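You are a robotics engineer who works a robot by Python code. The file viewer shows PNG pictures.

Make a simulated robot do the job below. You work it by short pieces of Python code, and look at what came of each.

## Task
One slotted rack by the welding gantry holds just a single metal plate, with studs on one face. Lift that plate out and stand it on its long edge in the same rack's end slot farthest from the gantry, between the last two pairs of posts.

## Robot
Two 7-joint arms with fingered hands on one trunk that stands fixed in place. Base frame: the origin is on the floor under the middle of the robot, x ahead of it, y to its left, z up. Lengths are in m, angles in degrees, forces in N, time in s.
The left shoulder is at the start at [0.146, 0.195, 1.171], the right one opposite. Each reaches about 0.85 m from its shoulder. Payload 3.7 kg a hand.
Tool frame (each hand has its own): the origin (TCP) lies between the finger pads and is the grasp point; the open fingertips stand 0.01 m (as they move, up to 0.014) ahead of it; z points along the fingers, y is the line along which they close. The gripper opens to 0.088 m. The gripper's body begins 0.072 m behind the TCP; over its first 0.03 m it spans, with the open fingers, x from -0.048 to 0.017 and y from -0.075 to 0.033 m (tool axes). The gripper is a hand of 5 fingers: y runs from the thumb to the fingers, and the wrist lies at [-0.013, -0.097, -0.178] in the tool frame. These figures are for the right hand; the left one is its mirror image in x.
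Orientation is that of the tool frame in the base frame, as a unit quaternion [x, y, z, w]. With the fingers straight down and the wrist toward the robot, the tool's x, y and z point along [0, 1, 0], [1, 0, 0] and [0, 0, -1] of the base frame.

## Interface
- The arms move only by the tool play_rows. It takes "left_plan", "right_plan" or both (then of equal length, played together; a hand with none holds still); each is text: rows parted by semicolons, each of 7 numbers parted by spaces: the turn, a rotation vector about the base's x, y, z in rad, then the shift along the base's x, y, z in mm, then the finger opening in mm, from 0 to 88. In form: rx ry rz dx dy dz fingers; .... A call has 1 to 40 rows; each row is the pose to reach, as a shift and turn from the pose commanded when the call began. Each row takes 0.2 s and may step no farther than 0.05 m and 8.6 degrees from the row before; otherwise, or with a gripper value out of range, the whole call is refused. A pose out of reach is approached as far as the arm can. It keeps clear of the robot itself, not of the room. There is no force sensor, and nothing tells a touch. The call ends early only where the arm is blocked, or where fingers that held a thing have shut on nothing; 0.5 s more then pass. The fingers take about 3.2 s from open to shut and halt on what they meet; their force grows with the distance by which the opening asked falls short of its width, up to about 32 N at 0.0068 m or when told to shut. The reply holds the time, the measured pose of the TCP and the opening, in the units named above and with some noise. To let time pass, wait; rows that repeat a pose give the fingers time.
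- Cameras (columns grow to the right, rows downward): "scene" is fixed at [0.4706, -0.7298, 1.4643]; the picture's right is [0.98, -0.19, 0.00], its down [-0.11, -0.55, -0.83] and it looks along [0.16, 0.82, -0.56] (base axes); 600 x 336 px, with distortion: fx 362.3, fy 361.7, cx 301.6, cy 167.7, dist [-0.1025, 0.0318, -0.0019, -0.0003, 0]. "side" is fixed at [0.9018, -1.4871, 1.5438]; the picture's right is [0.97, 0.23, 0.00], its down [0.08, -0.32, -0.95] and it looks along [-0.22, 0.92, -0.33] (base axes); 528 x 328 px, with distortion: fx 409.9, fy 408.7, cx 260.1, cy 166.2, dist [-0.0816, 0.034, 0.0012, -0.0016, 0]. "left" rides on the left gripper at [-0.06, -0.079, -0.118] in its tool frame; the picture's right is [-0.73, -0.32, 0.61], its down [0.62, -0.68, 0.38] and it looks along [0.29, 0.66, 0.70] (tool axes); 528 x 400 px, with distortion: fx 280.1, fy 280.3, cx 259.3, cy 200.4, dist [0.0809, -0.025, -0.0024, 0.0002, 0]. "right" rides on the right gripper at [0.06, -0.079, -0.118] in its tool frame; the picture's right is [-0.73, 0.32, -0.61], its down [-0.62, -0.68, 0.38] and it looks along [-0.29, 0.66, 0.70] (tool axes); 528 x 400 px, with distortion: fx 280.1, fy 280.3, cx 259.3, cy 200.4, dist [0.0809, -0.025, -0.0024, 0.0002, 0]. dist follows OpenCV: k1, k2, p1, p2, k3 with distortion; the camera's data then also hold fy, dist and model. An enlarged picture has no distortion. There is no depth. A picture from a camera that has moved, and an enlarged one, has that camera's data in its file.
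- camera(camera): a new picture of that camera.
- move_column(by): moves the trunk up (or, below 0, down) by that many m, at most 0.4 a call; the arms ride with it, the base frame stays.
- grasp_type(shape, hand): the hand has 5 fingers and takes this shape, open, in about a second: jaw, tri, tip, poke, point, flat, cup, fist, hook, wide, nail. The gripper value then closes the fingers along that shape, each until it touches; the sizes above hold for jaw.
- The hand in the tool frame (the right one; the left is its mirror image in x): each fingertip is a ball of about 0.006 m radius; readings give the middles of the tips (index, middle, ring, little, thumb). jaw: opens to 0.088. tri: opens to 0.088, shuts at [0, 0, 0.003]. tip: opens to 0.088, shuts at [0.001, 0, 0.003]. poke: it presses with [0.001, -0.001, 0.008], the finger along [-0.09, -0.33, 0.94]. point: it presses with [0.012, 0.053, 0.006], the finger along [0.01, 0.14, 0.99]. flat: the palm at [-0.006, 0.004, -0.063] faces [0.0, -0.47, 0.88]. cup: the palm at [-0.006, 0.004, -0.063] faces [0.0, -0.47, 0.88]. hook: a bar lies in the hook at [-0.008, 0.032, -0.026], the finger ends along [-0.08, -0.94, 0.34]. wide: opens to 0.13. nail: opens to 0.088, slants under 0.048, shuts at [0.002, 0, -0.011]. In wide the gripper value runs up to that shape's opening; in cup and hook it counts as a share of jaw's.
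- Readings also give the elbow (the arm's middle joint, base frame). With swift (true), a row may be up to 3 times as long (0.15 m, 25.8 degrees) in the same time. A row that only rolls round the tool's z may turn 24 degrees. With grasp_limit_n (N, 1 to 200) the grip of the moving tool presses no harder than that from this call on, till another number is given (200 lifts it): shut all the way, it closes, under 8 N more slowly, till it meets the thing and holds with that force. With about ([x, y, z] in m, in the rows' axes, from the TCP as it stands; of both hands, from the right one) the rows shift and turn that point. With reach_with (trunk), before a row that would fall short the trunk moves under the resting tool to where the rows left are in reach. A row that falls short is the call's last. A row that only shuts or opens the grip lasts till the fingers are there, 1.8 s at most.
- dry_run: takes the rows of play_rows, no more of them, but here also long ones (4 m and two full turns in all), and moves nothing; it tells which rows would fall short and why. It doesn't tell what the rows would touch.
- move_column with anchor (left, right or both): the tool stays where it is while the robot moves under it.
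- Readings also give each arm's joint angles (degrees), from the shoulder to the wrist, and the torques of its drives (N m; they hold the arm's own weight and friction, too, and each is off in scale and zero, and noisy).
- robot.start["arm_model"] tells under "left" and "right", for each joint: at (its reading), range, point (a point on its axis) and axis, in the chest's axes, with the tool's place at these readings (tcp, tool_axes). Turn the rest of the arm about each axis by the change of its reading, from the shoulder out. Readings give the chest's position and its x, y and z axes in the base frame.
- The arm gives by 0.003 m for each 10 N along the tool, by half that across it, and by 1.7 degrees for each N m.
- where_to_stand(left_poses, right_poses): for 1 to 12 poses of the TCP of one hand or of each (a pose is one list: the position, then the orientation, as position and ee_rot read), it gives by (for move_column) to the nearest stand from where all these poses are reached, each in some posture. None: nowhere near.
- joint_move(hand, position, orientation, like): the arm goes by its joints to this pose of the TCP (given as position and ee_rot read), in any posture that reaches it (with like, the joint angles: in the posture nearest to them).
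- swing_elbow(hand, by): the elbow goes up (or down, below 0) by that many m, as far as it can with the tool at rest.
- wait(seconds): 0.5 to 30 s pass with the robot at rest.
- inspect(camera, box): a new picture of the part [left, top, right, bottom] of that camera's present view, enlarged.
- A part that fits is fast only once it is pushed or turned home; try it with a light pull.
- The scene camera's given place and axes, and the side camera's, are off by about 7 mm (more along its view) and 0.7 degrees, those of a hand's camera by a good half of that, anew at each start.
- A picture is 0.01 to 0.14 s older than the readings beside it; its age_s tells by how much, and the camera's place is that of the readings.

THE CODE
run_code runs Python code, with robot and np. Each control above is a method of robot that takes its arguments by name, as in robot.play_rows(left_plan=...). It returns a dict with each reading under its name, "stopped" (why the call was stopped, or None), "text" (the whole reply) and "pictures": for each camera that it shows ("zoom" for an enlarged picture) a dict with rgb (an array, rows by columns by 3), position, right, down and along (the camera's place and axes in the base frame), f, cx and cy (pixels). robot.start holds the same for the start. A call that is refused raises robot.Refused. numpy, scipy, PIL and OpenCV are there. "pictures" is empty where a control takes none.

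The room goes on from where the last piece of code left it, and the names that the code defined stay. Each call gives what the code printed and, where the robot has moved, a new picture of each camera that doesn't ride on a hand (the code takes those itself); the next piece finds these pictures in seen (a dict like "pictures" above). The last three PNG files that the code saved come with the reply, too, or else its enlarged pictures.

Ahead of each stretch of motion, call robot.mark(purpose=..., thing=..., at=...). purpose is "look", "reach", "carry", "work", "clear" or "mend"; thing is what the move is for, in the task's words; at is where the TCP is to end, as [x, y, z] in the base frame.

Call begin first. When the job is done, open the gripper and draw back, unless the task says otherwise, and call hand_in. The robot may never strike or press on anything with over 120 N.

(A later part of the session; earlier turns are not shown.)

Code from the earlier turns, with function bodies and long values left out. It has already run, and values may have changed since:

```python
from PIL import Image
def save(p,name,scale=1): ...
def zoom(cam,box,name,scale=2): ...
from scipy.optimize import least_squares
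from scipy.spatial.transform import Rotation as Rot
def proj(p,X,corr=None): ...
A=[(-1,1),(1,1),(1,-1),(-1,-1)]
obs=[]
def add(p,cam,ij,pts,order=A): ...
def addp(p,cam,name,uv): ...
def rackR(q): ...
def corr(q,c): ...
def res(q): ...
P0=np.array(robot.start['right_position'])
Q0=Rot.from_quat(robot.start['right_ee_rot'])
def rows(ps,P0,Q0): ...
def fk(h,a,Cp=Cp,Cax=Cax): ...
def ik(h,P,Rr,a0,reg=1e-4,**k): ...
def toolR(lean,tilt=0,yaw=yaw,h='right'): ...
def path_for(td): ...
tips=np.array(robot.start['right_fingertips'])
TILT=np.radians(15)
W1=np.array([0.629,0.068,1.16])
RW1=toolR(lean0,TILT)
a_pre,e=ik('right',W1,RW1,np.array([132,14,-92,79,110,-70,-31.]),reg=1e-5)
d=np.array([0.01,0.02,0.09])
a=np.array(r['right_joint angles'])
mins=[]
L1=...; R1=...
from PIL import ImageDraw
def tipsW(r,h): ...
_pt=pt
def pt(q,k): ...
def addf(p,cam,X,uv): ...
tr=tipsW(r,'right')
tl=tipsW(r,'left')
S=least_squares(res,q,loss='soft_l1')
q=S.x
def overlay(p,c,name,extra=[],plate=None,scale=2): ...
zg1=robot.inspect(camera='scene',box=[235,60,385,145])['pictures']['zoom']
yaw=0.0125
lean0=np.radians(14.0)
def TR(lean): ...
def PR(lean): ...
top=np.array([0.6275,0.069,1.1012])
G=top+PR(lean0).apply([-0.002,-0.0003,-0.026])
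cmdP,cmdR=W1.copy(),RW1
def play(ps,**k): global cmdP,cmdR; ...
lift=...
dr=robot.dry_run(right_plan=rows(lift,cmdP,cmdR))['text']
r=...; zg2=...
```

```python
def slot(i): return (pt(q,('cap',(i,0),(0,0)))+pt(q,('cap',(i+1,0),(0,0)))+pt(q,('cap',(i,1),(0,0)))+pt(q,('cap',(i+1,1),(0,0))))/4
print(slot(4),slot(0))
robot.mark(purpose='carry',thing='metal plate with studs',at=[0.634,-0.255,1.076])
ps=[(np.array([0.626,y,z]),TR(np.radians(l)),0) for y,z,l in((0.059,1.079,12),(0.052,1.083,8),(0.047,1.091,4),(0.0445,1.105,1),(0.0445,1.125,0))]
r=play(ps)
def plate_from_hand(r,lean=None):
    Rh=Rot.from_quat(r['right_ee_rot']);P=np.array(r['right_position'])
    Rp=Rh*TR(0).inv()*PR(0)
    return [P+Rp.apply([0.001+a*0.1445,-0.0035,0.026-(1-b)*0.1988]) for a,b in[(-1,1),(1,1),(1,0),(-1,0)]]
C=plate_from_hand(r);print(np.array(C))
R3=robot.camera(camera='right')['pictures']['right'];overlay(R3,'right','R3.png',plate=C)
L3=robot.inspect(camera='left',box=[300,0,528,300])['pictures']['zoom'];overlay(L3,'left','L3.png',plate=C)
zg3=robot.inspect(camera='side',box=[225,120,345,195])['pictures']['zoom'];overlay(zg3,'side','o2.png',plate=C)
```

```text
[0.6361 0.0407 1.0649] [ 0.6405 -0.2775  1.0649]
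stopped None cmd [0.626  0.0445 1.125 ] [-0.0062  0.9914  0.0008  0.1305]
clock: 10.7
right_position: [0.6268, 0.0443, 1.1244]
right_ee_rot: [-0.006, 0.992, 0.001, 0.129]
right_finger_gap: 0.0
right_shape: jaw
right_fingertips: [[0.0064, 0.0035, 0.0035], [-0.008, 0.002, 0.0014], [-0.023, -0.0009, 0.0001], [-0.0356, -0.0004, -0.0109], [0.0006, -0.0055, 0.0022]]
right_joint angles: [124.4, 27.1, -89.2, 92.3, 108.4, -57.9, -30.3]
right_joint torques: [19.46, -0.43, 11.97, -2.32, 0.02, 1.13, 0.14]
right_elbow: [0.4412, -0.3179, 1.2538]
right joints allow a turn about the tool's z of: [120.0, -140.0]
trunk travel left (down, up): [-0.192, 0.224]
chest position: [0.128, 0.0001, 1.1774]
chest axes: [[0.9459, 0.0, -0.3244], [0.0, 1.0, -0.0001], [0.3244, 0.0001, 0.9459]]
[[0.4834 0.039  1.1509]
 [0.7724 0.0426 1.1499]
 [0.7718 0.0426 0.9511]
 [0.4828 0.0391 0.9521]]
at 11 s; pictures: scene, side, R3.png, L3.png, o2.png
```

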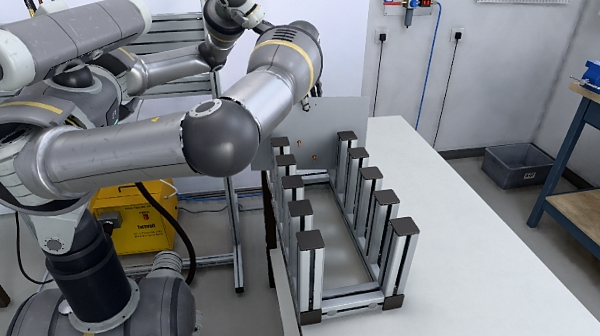

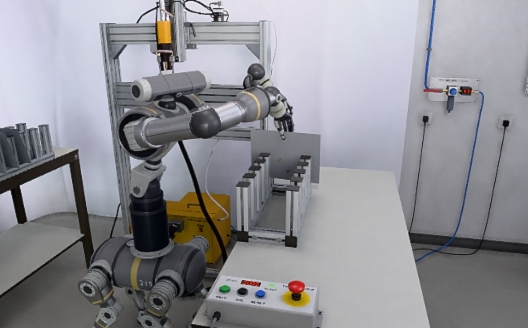

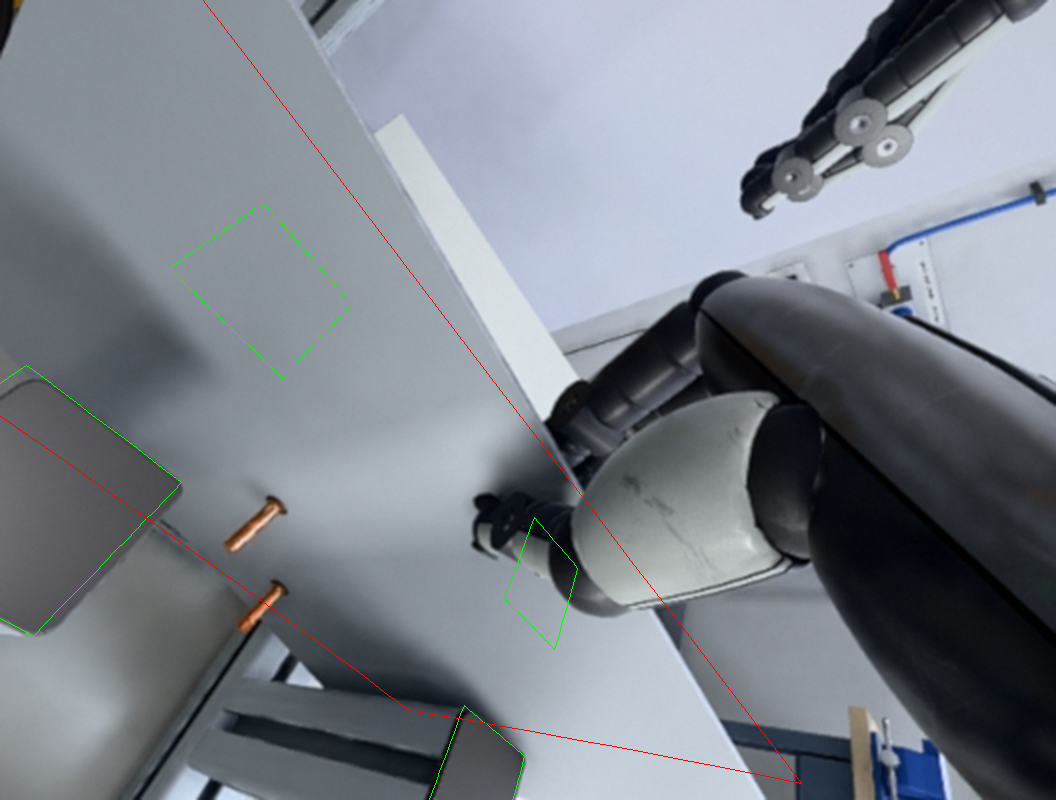

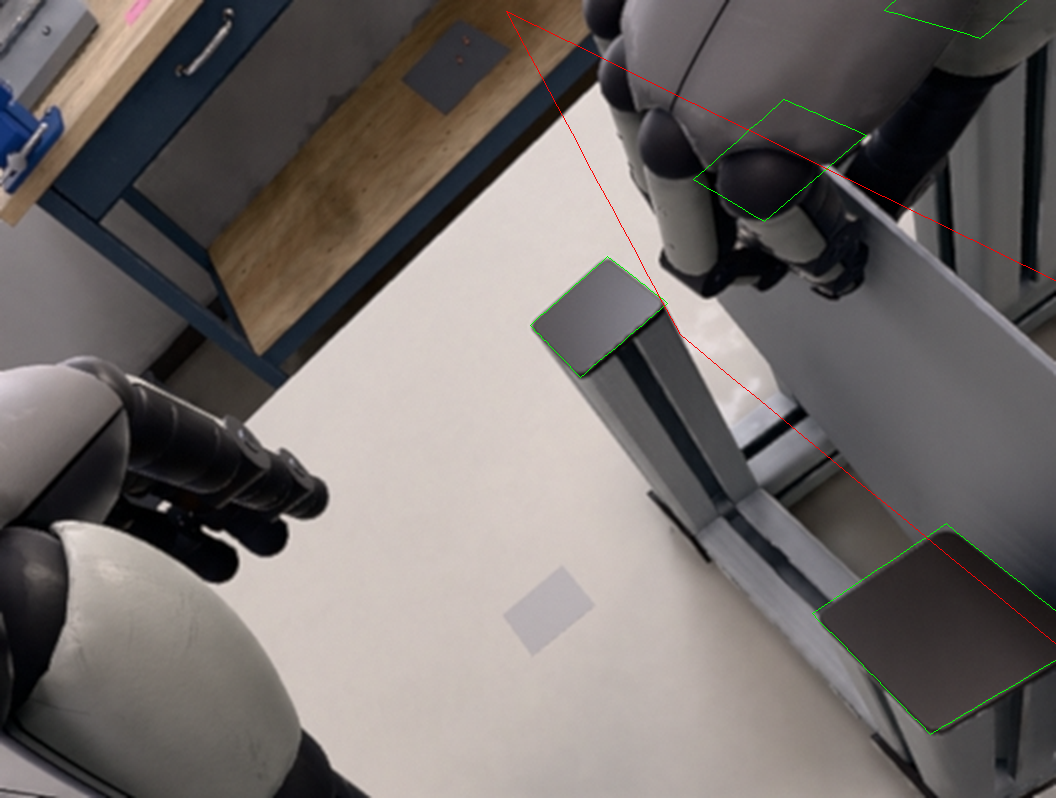

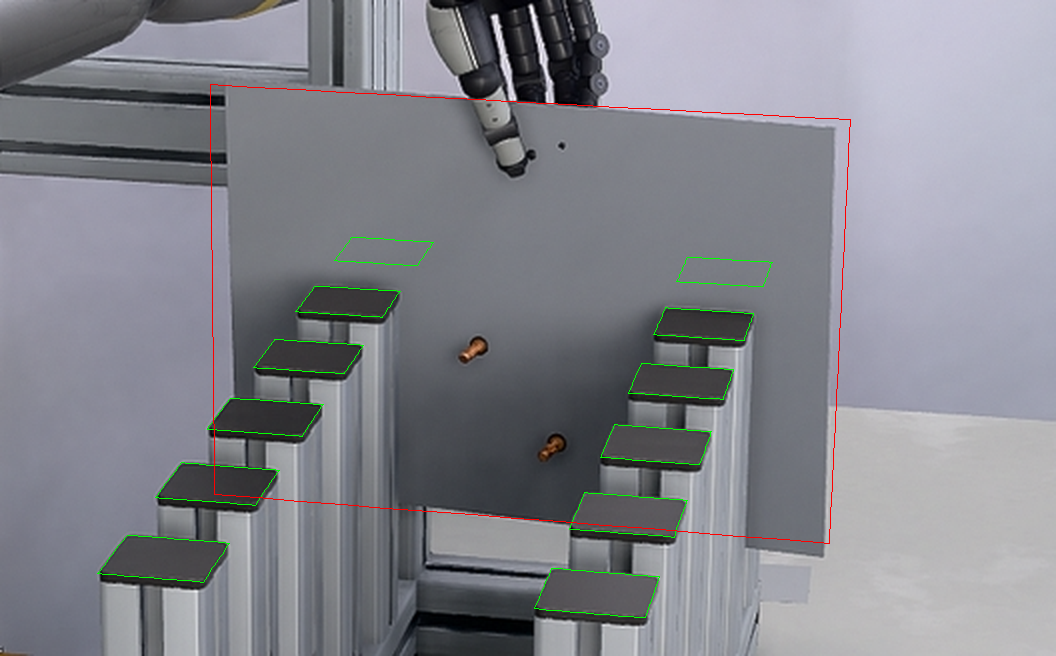

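```python
LP,HP=q[12],q[13]
def pcorner(x,k): return x[:3]+Rot.from_euler('ZXY',[x[3],-x[4],x[5]]).apply([k[0]*LP/2,0,(k[1]-1)*HP])
TL,TRr,BR,BL=(-1,1),(1,1),(1,0),(-1,0)
import cv2
def ray(p,c,uv):
    uv=(np.array(uv,float)+.5)/2-.5
    if 'dist' in p:
        K=np.array([[p['f'],0,p['cx']],[0,p['fy'],p['cy']],[0,0,1]]);xy=cv2.undistortPoints(uv.reshape(1,1,2),K,np.array(p['dist'])).ravel()
    else: xy=(uv-[p['cx'],p['cy']])/p['f']
    Rm=np.array([p['right'],p['down'],p['along']]);co=corr(q,c)
    d=(Rot.from_rotvec(co[3:]).as_matrix()@Rm).T@np.r_[xy,1]
    return p['position']+Rm.T@co[:3],d/np.linalg.norm(d)
def fitplate(pts_,lns,x0):
    def f(x):
        o=[]
        for p,c,k,uv in pts_:
            O,d=ray(p,c,uv);o+=list(np.cross(pcorner(x,k)-O,d))
        for p,c,a,b,uvs in lns:
            for uv in uvs:
                O,d=ray(p,c,uv);Aa,B=pcorner(x,a),pcorner(x,b);n=np.cross(B-Aa,d);o.append((Aa-O)@n/np.linalg.norm(n))
        return np.array(o)*1000
    s=least_squares(f,x0);x=s.x
    print('top mid',x[:3],'yaw,lean,pitch',np.degrees(x[3:]),'rms mm',np.sqrt(np.mean(s.fun**2)))
    print(np.array([pcorner(x,k) for k in(TL,TRr,BR,BL)]))
    return x
x=fitplate([(zg3,'side',TL,(226,85)),(zg3,'side',TRr,(835,128)),(zg3,'side',BR,(824,557))],
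 [(zg3,'side',BL,BR,[(400,505),(580,526),(748,547)]),(zg3,'side',TL,BL,[(234,395)]),(R3,'right',TL,TRr,[(293,0),(400,188),(545,425),(660,615),(765,797)]),(L3,'left',TL,TRr,[(835,168),(1055,372)]),(L3,'left',BL,BR,[(850,468),(920,535)]),(L3,'left',TRr,BR,[(720,300),(778,380)])],np.array([0.627,0.04,1.15,0,0,0]))
print(pt(q,('cap',(4,1),(1,1))),pt(q,('cap',(5,0),(-1,-1))))
```

```text
top mid [0.6254 0.0415 1.15  ] yaw,lean,pitch [-9.8261  0.5383 -1.3483] rms mm 2.0271372169970974
[[0.4833 0.0661 1.1466]
 [0.7674 0.0169 1.1534]
 [0.7717 0.0143 0.9552]
 [0.4876 0.0635 0.9484]]
[0.7357 0.022  1.0649] [0.5364 0.0595 1.0649]
at 11 s; pictures: none, as the robot has not moved
```

```python
def TH(lean,dy): return PR(lean)*Rot.from_euler('z',np.radians(dy))*PR(0).inv()*TR(0)
pl=[(0.626,0.0440,1.130,4),(0.626,0.0435,1.140,9),(0.626,0.043,1.156,12),(0.626,0.043,1.178,13),(0.626,0.043,1.202,13),(0.626,0.043,1.226,13),(0.626,0.042,1.248,13),(0.626,0.036,1.265,13),(0.627,0.022,1.274,13),(0.627,0.0,1.277,13),(0.628,-0.028,1.277,13),(0.629,-0.06,1.277,13),(0.630,-0.093,1.277,13),(0.631,-0.126,1.277,13),(0.632,-0.159,1.277,13),(0.633,-0.191,1.277,13),(0.634,-0.22,1.276,13),(0.635,-0.244,1.274,13),(0.636,-0.262,1.271,13),(0.636,-0.272,1.268,13),(0.636,-0.275,1.265,13)]
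ps=[(np.array(p[:3]),TH(0,p[3]),0) for p in pl]
dr=robot.dry_run(right_plan=rows(ps+[(np.array([0.636,-0.275,1.09]),TH(0,13),0),(np.array([0.636,-0.257,1.077]),TH(np.radians(12),13),0)],cmdP,cmdR))['text'];print(dr)
if 'every row is in reach' in dr:
    robot.mark(purpose='carry',thing='metal plate with studs',at=[0.636,-0.257,1.077])
    r=play(ps)
    R4=robot.camera(camera='right')['pictures']['right'];overlay(R4,'right','R4.png')
    s4=robot.inspect(camera='scene',box=[260,70,460,270])['pictures']['zoom'];overlay(s4,'scene','s4.png')
    d4=robot.inspect(camera='side',box=[210,100,340,200])['pictures']['zoom'];overlay(d4,'side','d4.png')
```

```text
every row is in reach
right fingertips at the last pose, as now bent (base frame): [[0.631, -0.256, 1.071], [0.644, -0.253, 1.076], [0.658, -0.252, 1.082], [0.667, -0.246, 1.095], [0.637, -0.262, 1.076]]
stopped None cmd [ 0.636 -0.275  1.265] [-0.1184  0.9844  0.0156  0.1296]
clock: 16.1
right_position: [0.6357, -0.2746, 1.2631]
right_ee_rot: [-0.119, 0.984, 0.016, 0.131]
right_finger_gap: 0.0
right_shape: jaw
right_fingertips: [[0.0049, 0.0028, 0.0045], [-0.0074, 0.0007, 0.0017], [-0.0242, -0.001, 0.0001], [-0.0356, -0.0004, -0.0109], [0.0004, -0.0055, 0.0021]]
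right_joint angles: [130.7, 47.8, -75.8, 62.8, 126.9, -103.2, -76.5]
right_joint torques: [18.31, -3.66, 9.29, 0.27, 0.79, 0.68, 0.07]
right_elbow: [0.3689, -0.4204, 1.2689]
right joints allow a turn about the tool's z of: [250.0, -20.0]
trunk travel left (down, up): [-0.192, 0.224]
chest position: [0.1288, 0.0, 1.1771]
chest axes: [[0.9457, 0.0001, -0.3252], [0.0, 1.0, 0.0003], [0.3252, -0.0003, 0.9457]]
at 16 s; pictures: scene, side, R4.png, s4.png, d4.png
```

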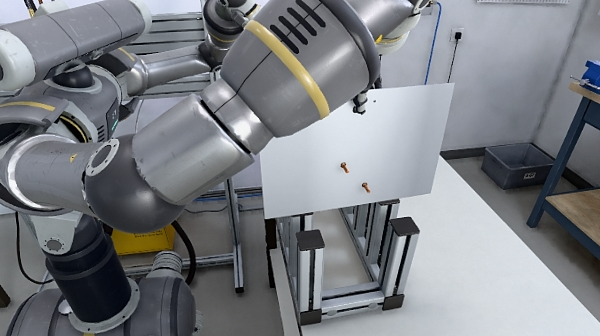

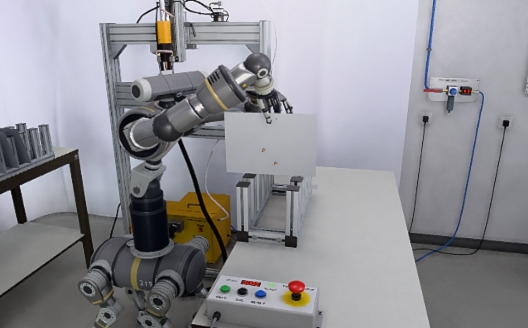

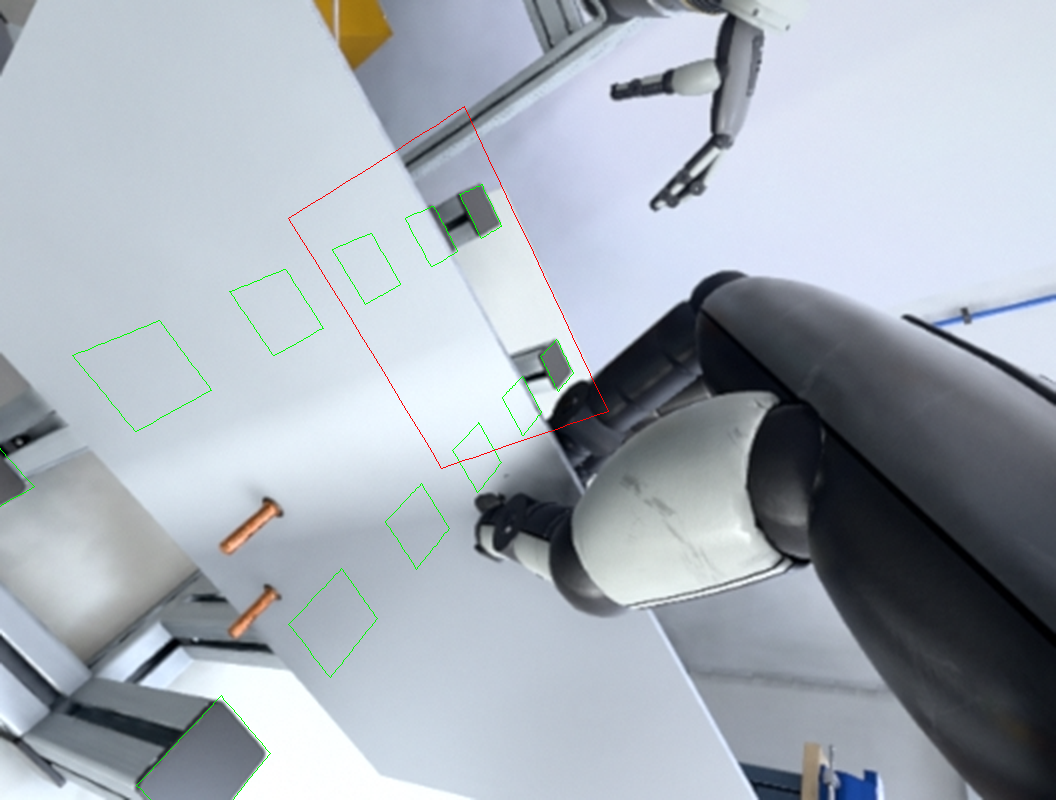

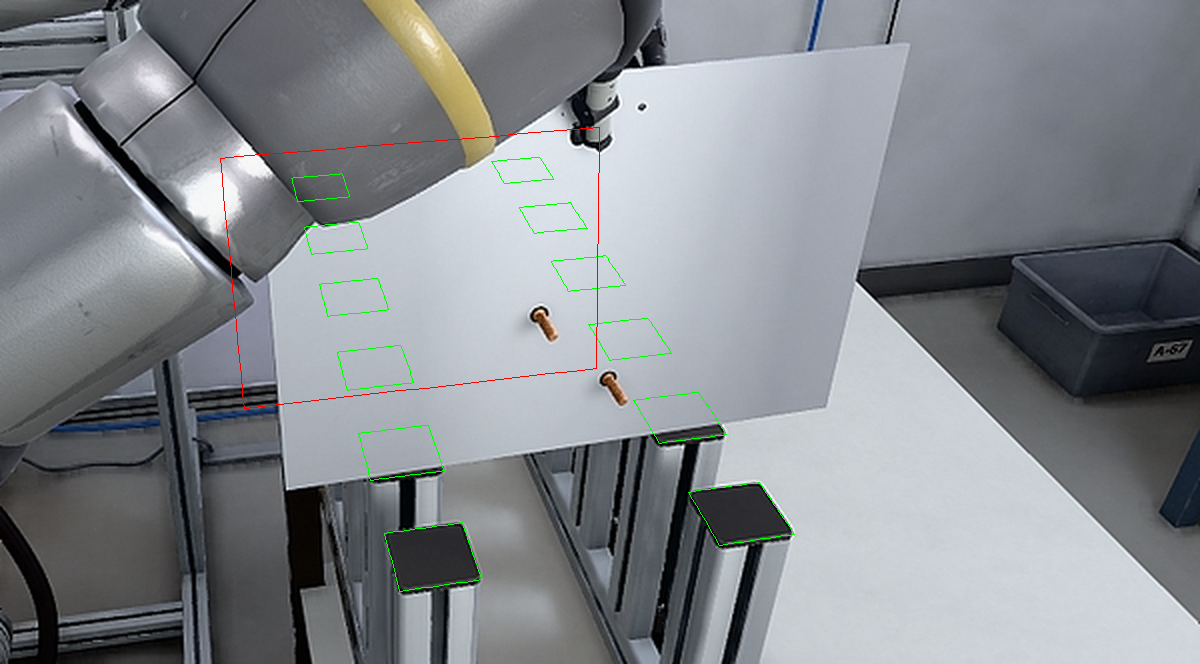

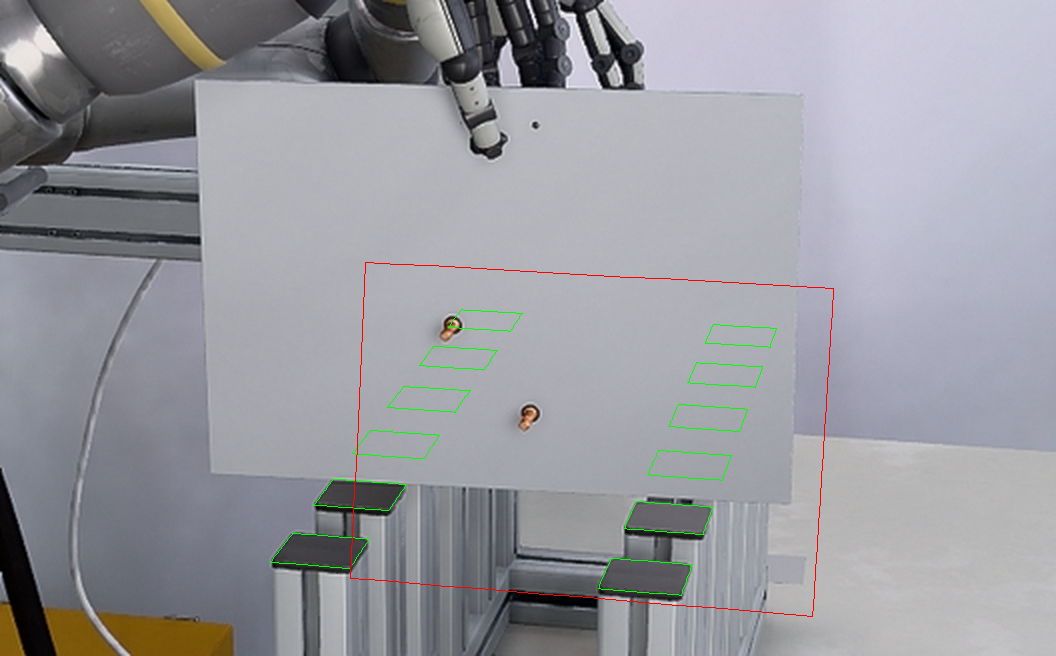

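```python
x4=fitplate([(d4,'side',TL,(195,80)),(d4,'side',TRr,(803,95)),(d4,'side',BR,(790,504)),(d4,'side',BL,(210,472)),(s4,'scene',TRr,(909,43)),(s4,'scene',BR,(826,407)),(s4,'scene',BL,(286,490)),(R4,'right',BR,(380,773))],
 [(R4,'right',TL,TRr,[(313,0),(408,170),(512,362),(660,625),(760,797)]),(R4,'right',BL,BR,[(0,352),(95,455),(198,568),(275,655)]),(R4,'right',TL,BL,[(0,75),(32,0)]),(s4,'scene',TL,TRr,[(630,69)])],np.array([0.636,-0.278,1.29,0,0,0]))
print(slot(0),np.degrees(q[2]))
print(pt(q,('pl',BL)),pt(q,('pl',BR)))
for j in(0,1): print(pt(q,('cap',(0,j),(0,1))),pt(q,('cap',(1,j),(0,-1))))
```

```text
top mid [ 0.6373 -0.2769  1.2886] yaw,lean,pitch [ 2.7725  1.1728 -0.458 ] rms mm 0.44754128807045435
[[ 0.4932 -0.2839  1.2874]
 [ 0.7813 -0.2699  1.2897]
 [ 0.7831 -0.2738  1.0915]
 [ 0.495  -0.2878  1.0892]]
[ 0.6405 -0.2775  1.0649] 0.8053658441790513
[0.4831 0.0173 0.9095] [0.7715 0.0212 0.9095]
[ 0.5611 -0.2988  1.0649] [ 0.5605 -0.2585  1.0649]
[ 0.7205 -0.2965  1.0649] [ 0.72   -0.2562  1.0649]
at 16 s; pictures: none, as the robot has not moved
```

```python
pl=[(-0.274,1.258,0,12),(-0.273,1.245,0,11),(-0.273,1.227,0,11),(-0.274,1.205,0,11),(-0.276,1.181,0,11),(-0.278,1.157,0,11),(-0.280,1.135,0,11),(-0.282,1.116,0,11),(-0.284,1.101,0,11),(-0.2845,1.091,0,11),(-0.2845,1.085,0.5,11),(-0.284,1.081,1,11),(-0.281,1.0802,2.5,11),(-0.274,1.0798,5,11),(-0.266,1.079,7.5,11),(-0.259,1.0782,9.7,11),(-0.255,1.0776,11,11)]
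ps=[(np.array([0.636,y,z]),TH(np.radians(l),dy),0) for y,z,l,dy in pl]
robot.mark(purpose='carry',thing='metal plate with studs',at=[0.636,-0.255,1.0776])
r=play(ps)
R5=robot.camera(camera='right')['pictures']['right'];save(R5,'R5.png',2)
s5=robot.inspect(camera='scene',box=[250,150,450,330])['pictures']['zoom'];save(s5,'s5.png',2)
d5=robot.inspect(camera='side',box=[210,150,340,250])['pictures']['zoom'];save(d5,'d5.png',2)
```

```text
stopped None cmd [ 0.636  -0.255   1.0776] [-0.1132  0.9828 -0.0814  0.1207]
clock: 20.0
right_position: [0.6359, -0.2557, 1.0785]
right_ee_rot: [-0.112, 0.983, -0.08, 0.119]
right_finger_gap: 0.0
right_shape: jaw
right_fingertips: [[0.0054, 0.0019, 0.0043], [-0.0064, 0.0003, 0.0022], [-0.0228, 0.0002, -0.0009], [-0.0351, -0.0018, -0.0112], [0.0004, -0.0055, 0.0021]]
right_joint angles: [115.3, 56.5, -82.4, 88.1, 114.3, -83.4, -73.6]
right_joint torques: [16.08, -1.67, 11.33, 0.0, 0.6, 0.34, 0.0]
right_elbow: [0.3533, -0.4563, 1.1967]
right joints allow a turn about the tool's z of: [220.0, -110.0]
trunk travel left (down, up): [-0.192, 0.224]
chest position: [0.1284, 0.0002, 1.1775]
chest axes: [[0.9461, 0.0, -0.3239], [0.0, 1.0, 0.0001], [0.3239, -0.0001, 0.9461]]
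at 20 s; pictures: scene, side, R5.png, s5.png, d5.png
```

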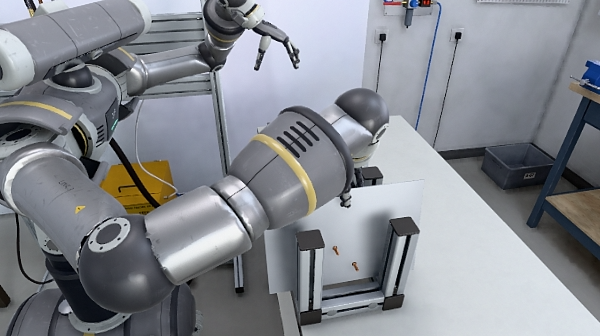

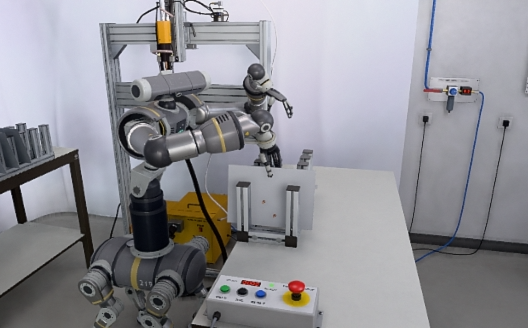

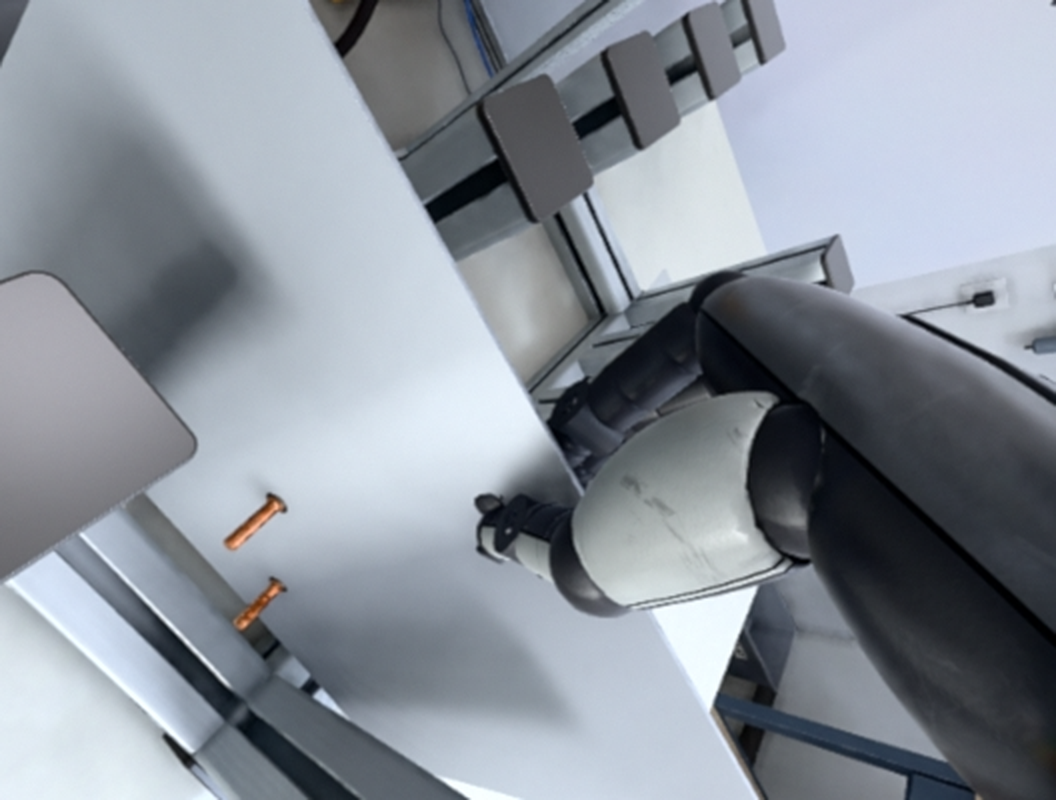

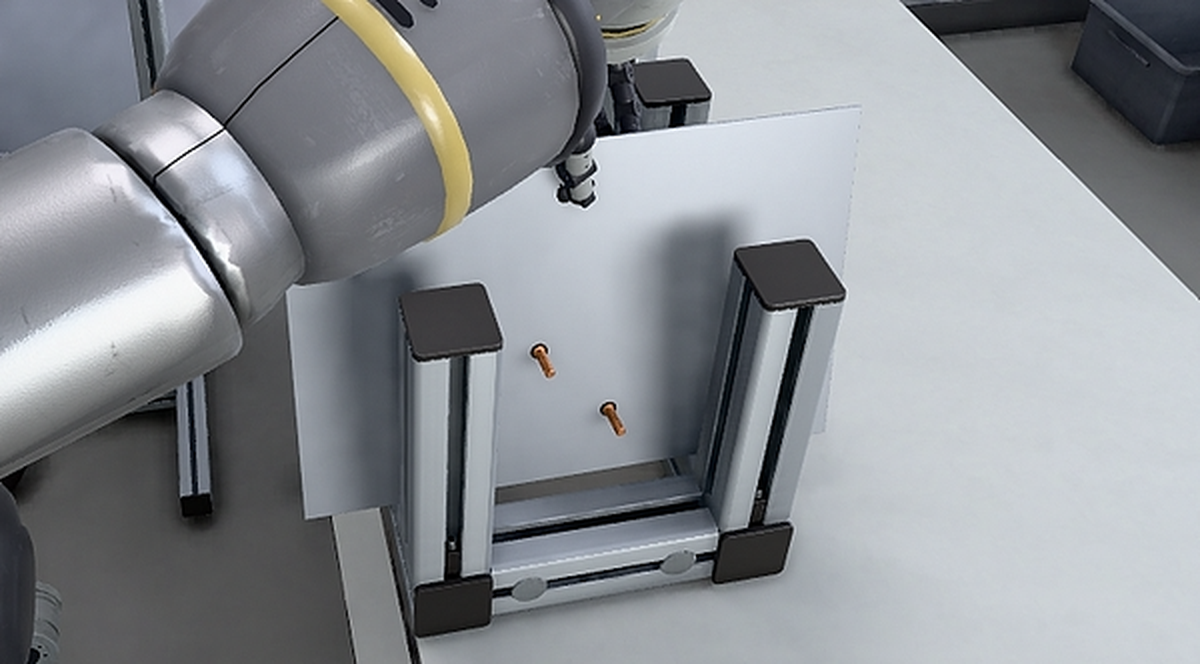

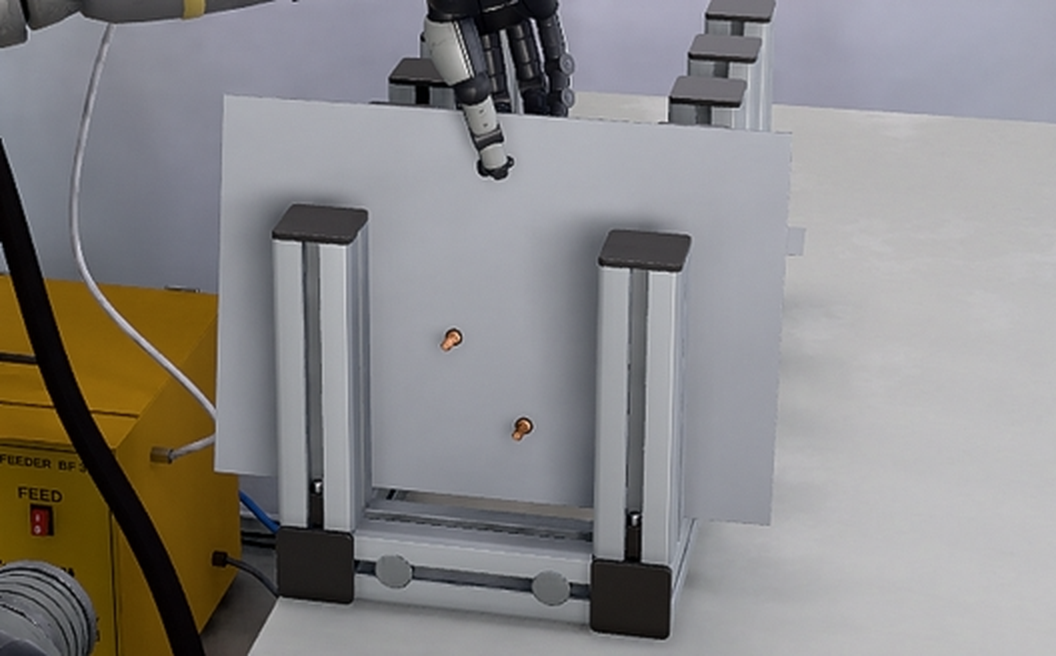

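```python
x5=fitplate([(d5,'side',TL,(224,95)),(d5,'side',TRr,(792,133)),(d5,'side',BR,(770,526)),(d5,'side',BL,(215,471)),(s5,'scene',TRr,(861,106)),(s5,'scene',BR,(825,432)),(s5,'scene',BL,(304,519))],
 [(R5,'right',TL,TRr,[(305,0),(398,160),(528,395),(660,625),(760,797)]),(R5,'right',BL,BR,[(146,493),(280,640),(340,708)]),(R5,'right',TL,BL,[(0,66),(28,0)])],np.array([0.636,-0.25,1.1,0,0.2,0]))
n=Rot.from_euler('ZXY',[x5[3],-x5[4],x5[5]]).apply([0,1,0])
for j in(0,1): print('gap to post top edge',(pt(q,('cap',(1,j),(0,-1)))-x5[:3])@n)
```

```text
top mid [ 0.6371 -0.2548  1.1048] yaw,lean,pitch [ 1.3509 10.5134  0.053 ] rms mm 0.5133623492196343
[[ 0.4929 -0.2582  1.1049]
 [ 0.7813 -0.2514  1.1047]
 [ 0.7819 -0.2876  0.9097]
 [ 0.4936 -0.2943  0.91  ]]
gap to post top edge 0.005415458371185338
gap to post top edge 0.003922679797366796
at 20 s; pictures: none, as the robot has not moved
```

```python
robot.mark(purpose='clear',thing='metal plate with studs',at=[0.585,-0.25,1.195])
Pc,Rc=cmdP.copy(),cmdR
ps=[(Pc,Rc,34)]+[(np.array(p[:3]),Rc,p[3]) for p in[(0.635,-0.2535,1.086,40),(0.631,-0.250,1.104,46),(0.625,-0.247,1.128,52),(0.615,-0.246,1.153,58),(0.602,-0.247,1.175,64),(0.591,-0.249,1.189,70),(0.585,-0.25,1.195,76)]]
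dr=robot.dry_run(right_plan=rows(ps,cmdP,cmdR))['text'];print(dr)
if 'every row is in reach' in dr:
    r=play(ps)
    R6=robot.camera(camera='right')['pictures']['right'];save(R6,'R6.png',2)
    s6=robot.inspect(camera='scene',box=[250,150,450,330])['pictures']['zoom'];save(s6,'s6.png',2)
    d6=robot.inspect(camera='side',box=[210,150,340,250])['pictures']['zoom'];save(d6,'d6.png',2)
```

```text
every row is in reach
right fingertips at the last pose, as now bent (base frame): [[0.581, -0.25, 1.19], [0.591, -0.248, 1.194], [0.606, -0.244, 1.201], [0.616, -0.242, 1.214], [0.587, -0.256, 1.194]]
stopped None cmd [ 0.585 -0.25   1.195] [-0.1132  0.9828 -0.0814  0.1207]
clock: 24.2
right_position: [0.5855, -0.2521, 1.1933]
right_ee_rot: [-0.114, 0.983, -0.081, 0.12]
right_finger_gap: 0.0759
right_shape: jaw
right_fingertips: [[0.0047, 0.0435, 0.0044], [-0.0095, 0.0433, 0.003], [-0.0227, 0.044, 0.0007], [-0.0358, 0.042, -0.0132], [-0.0004, -0.0452, 0.0015]]
right_joint angles: [128.4, 57.4, -79.4, 91.0, 121.1, -94.4, -64.7]
right_joint torques: [13.0, -3.81, 8.3, -1.48, 0.21, 0.3, 0.06]
right_elbow: [0.3393, -0.4576, 1.2407]
right joints allow a turn about the tool's z of: [230.0, -110.0]
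trunk travel left (down, up): [-0.192, 0.224]
chest position: [0.1275, 0.0006, 1.1757]
chest axes: [[0.9451, 0.0, -0.3269], [0.0, 1.0, 0.0], [0.3269, 0.0, 0.9451]]
at 24 s; pictures: scene, side, R6.png, s6.png, d6.png
```

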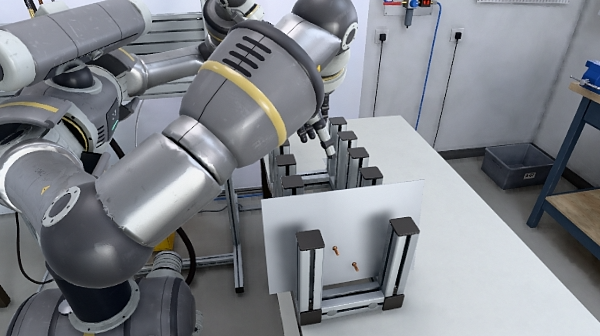

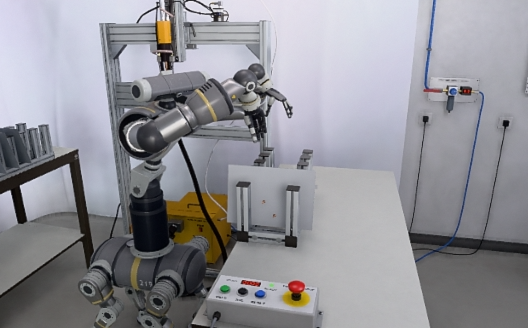

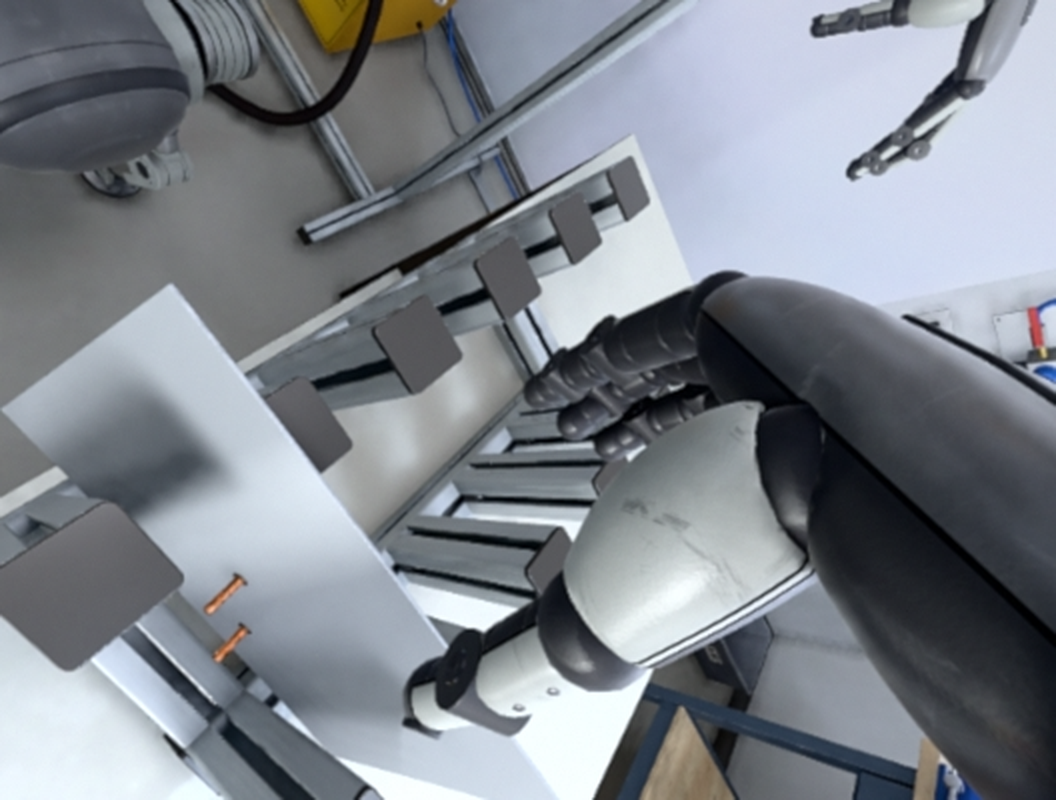

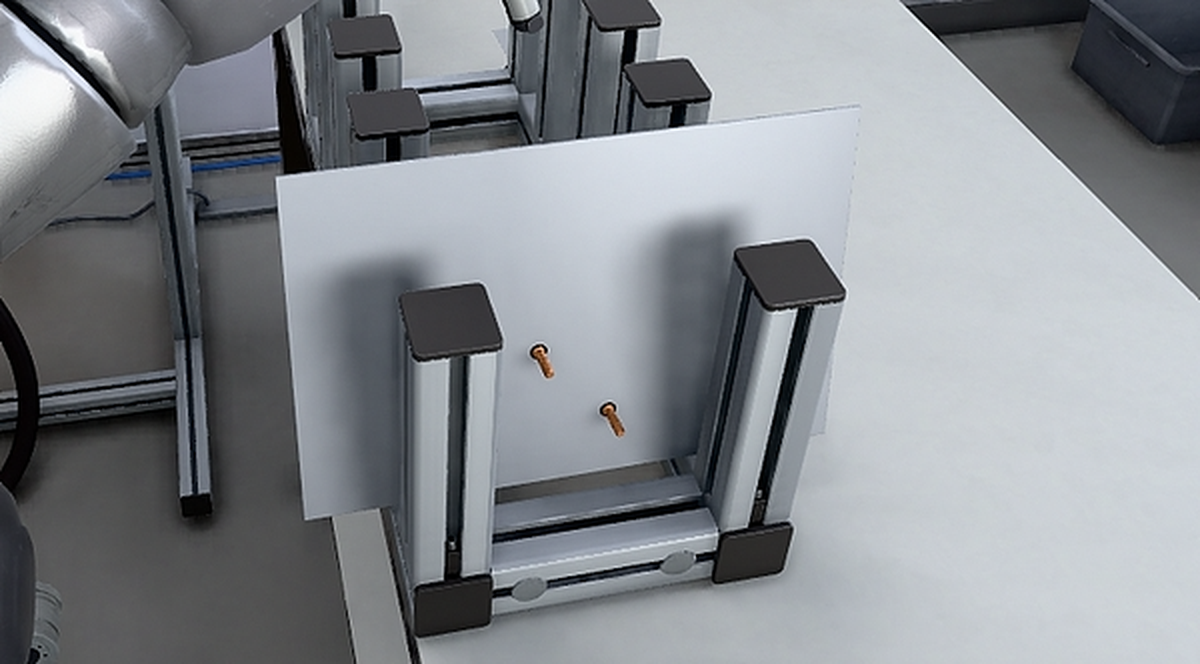

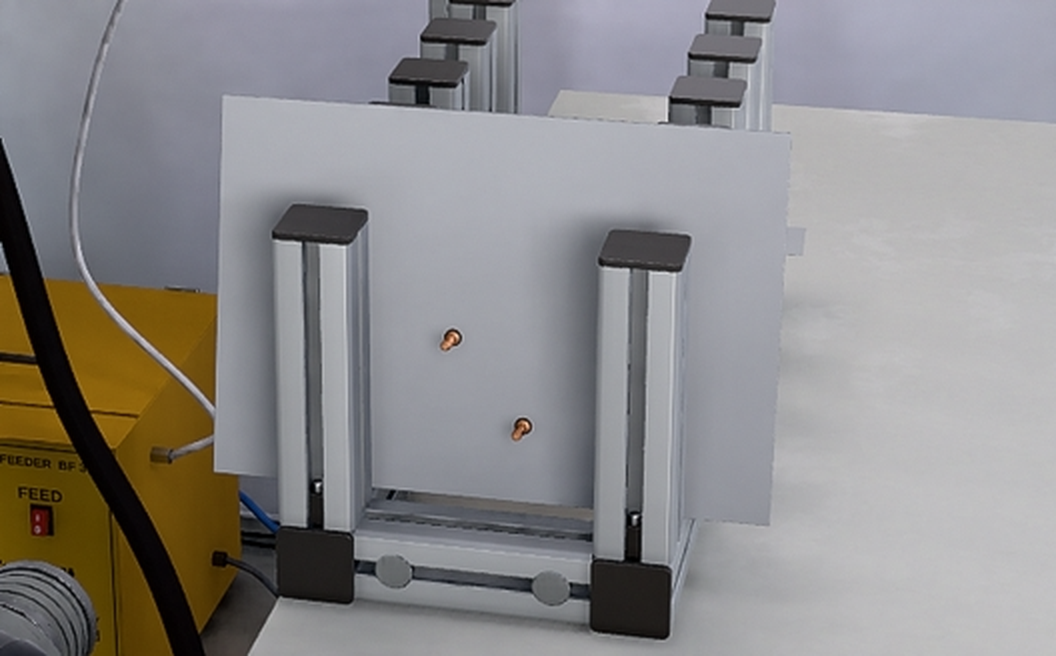

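Request:
hand_in()

```text
Handed in.
```

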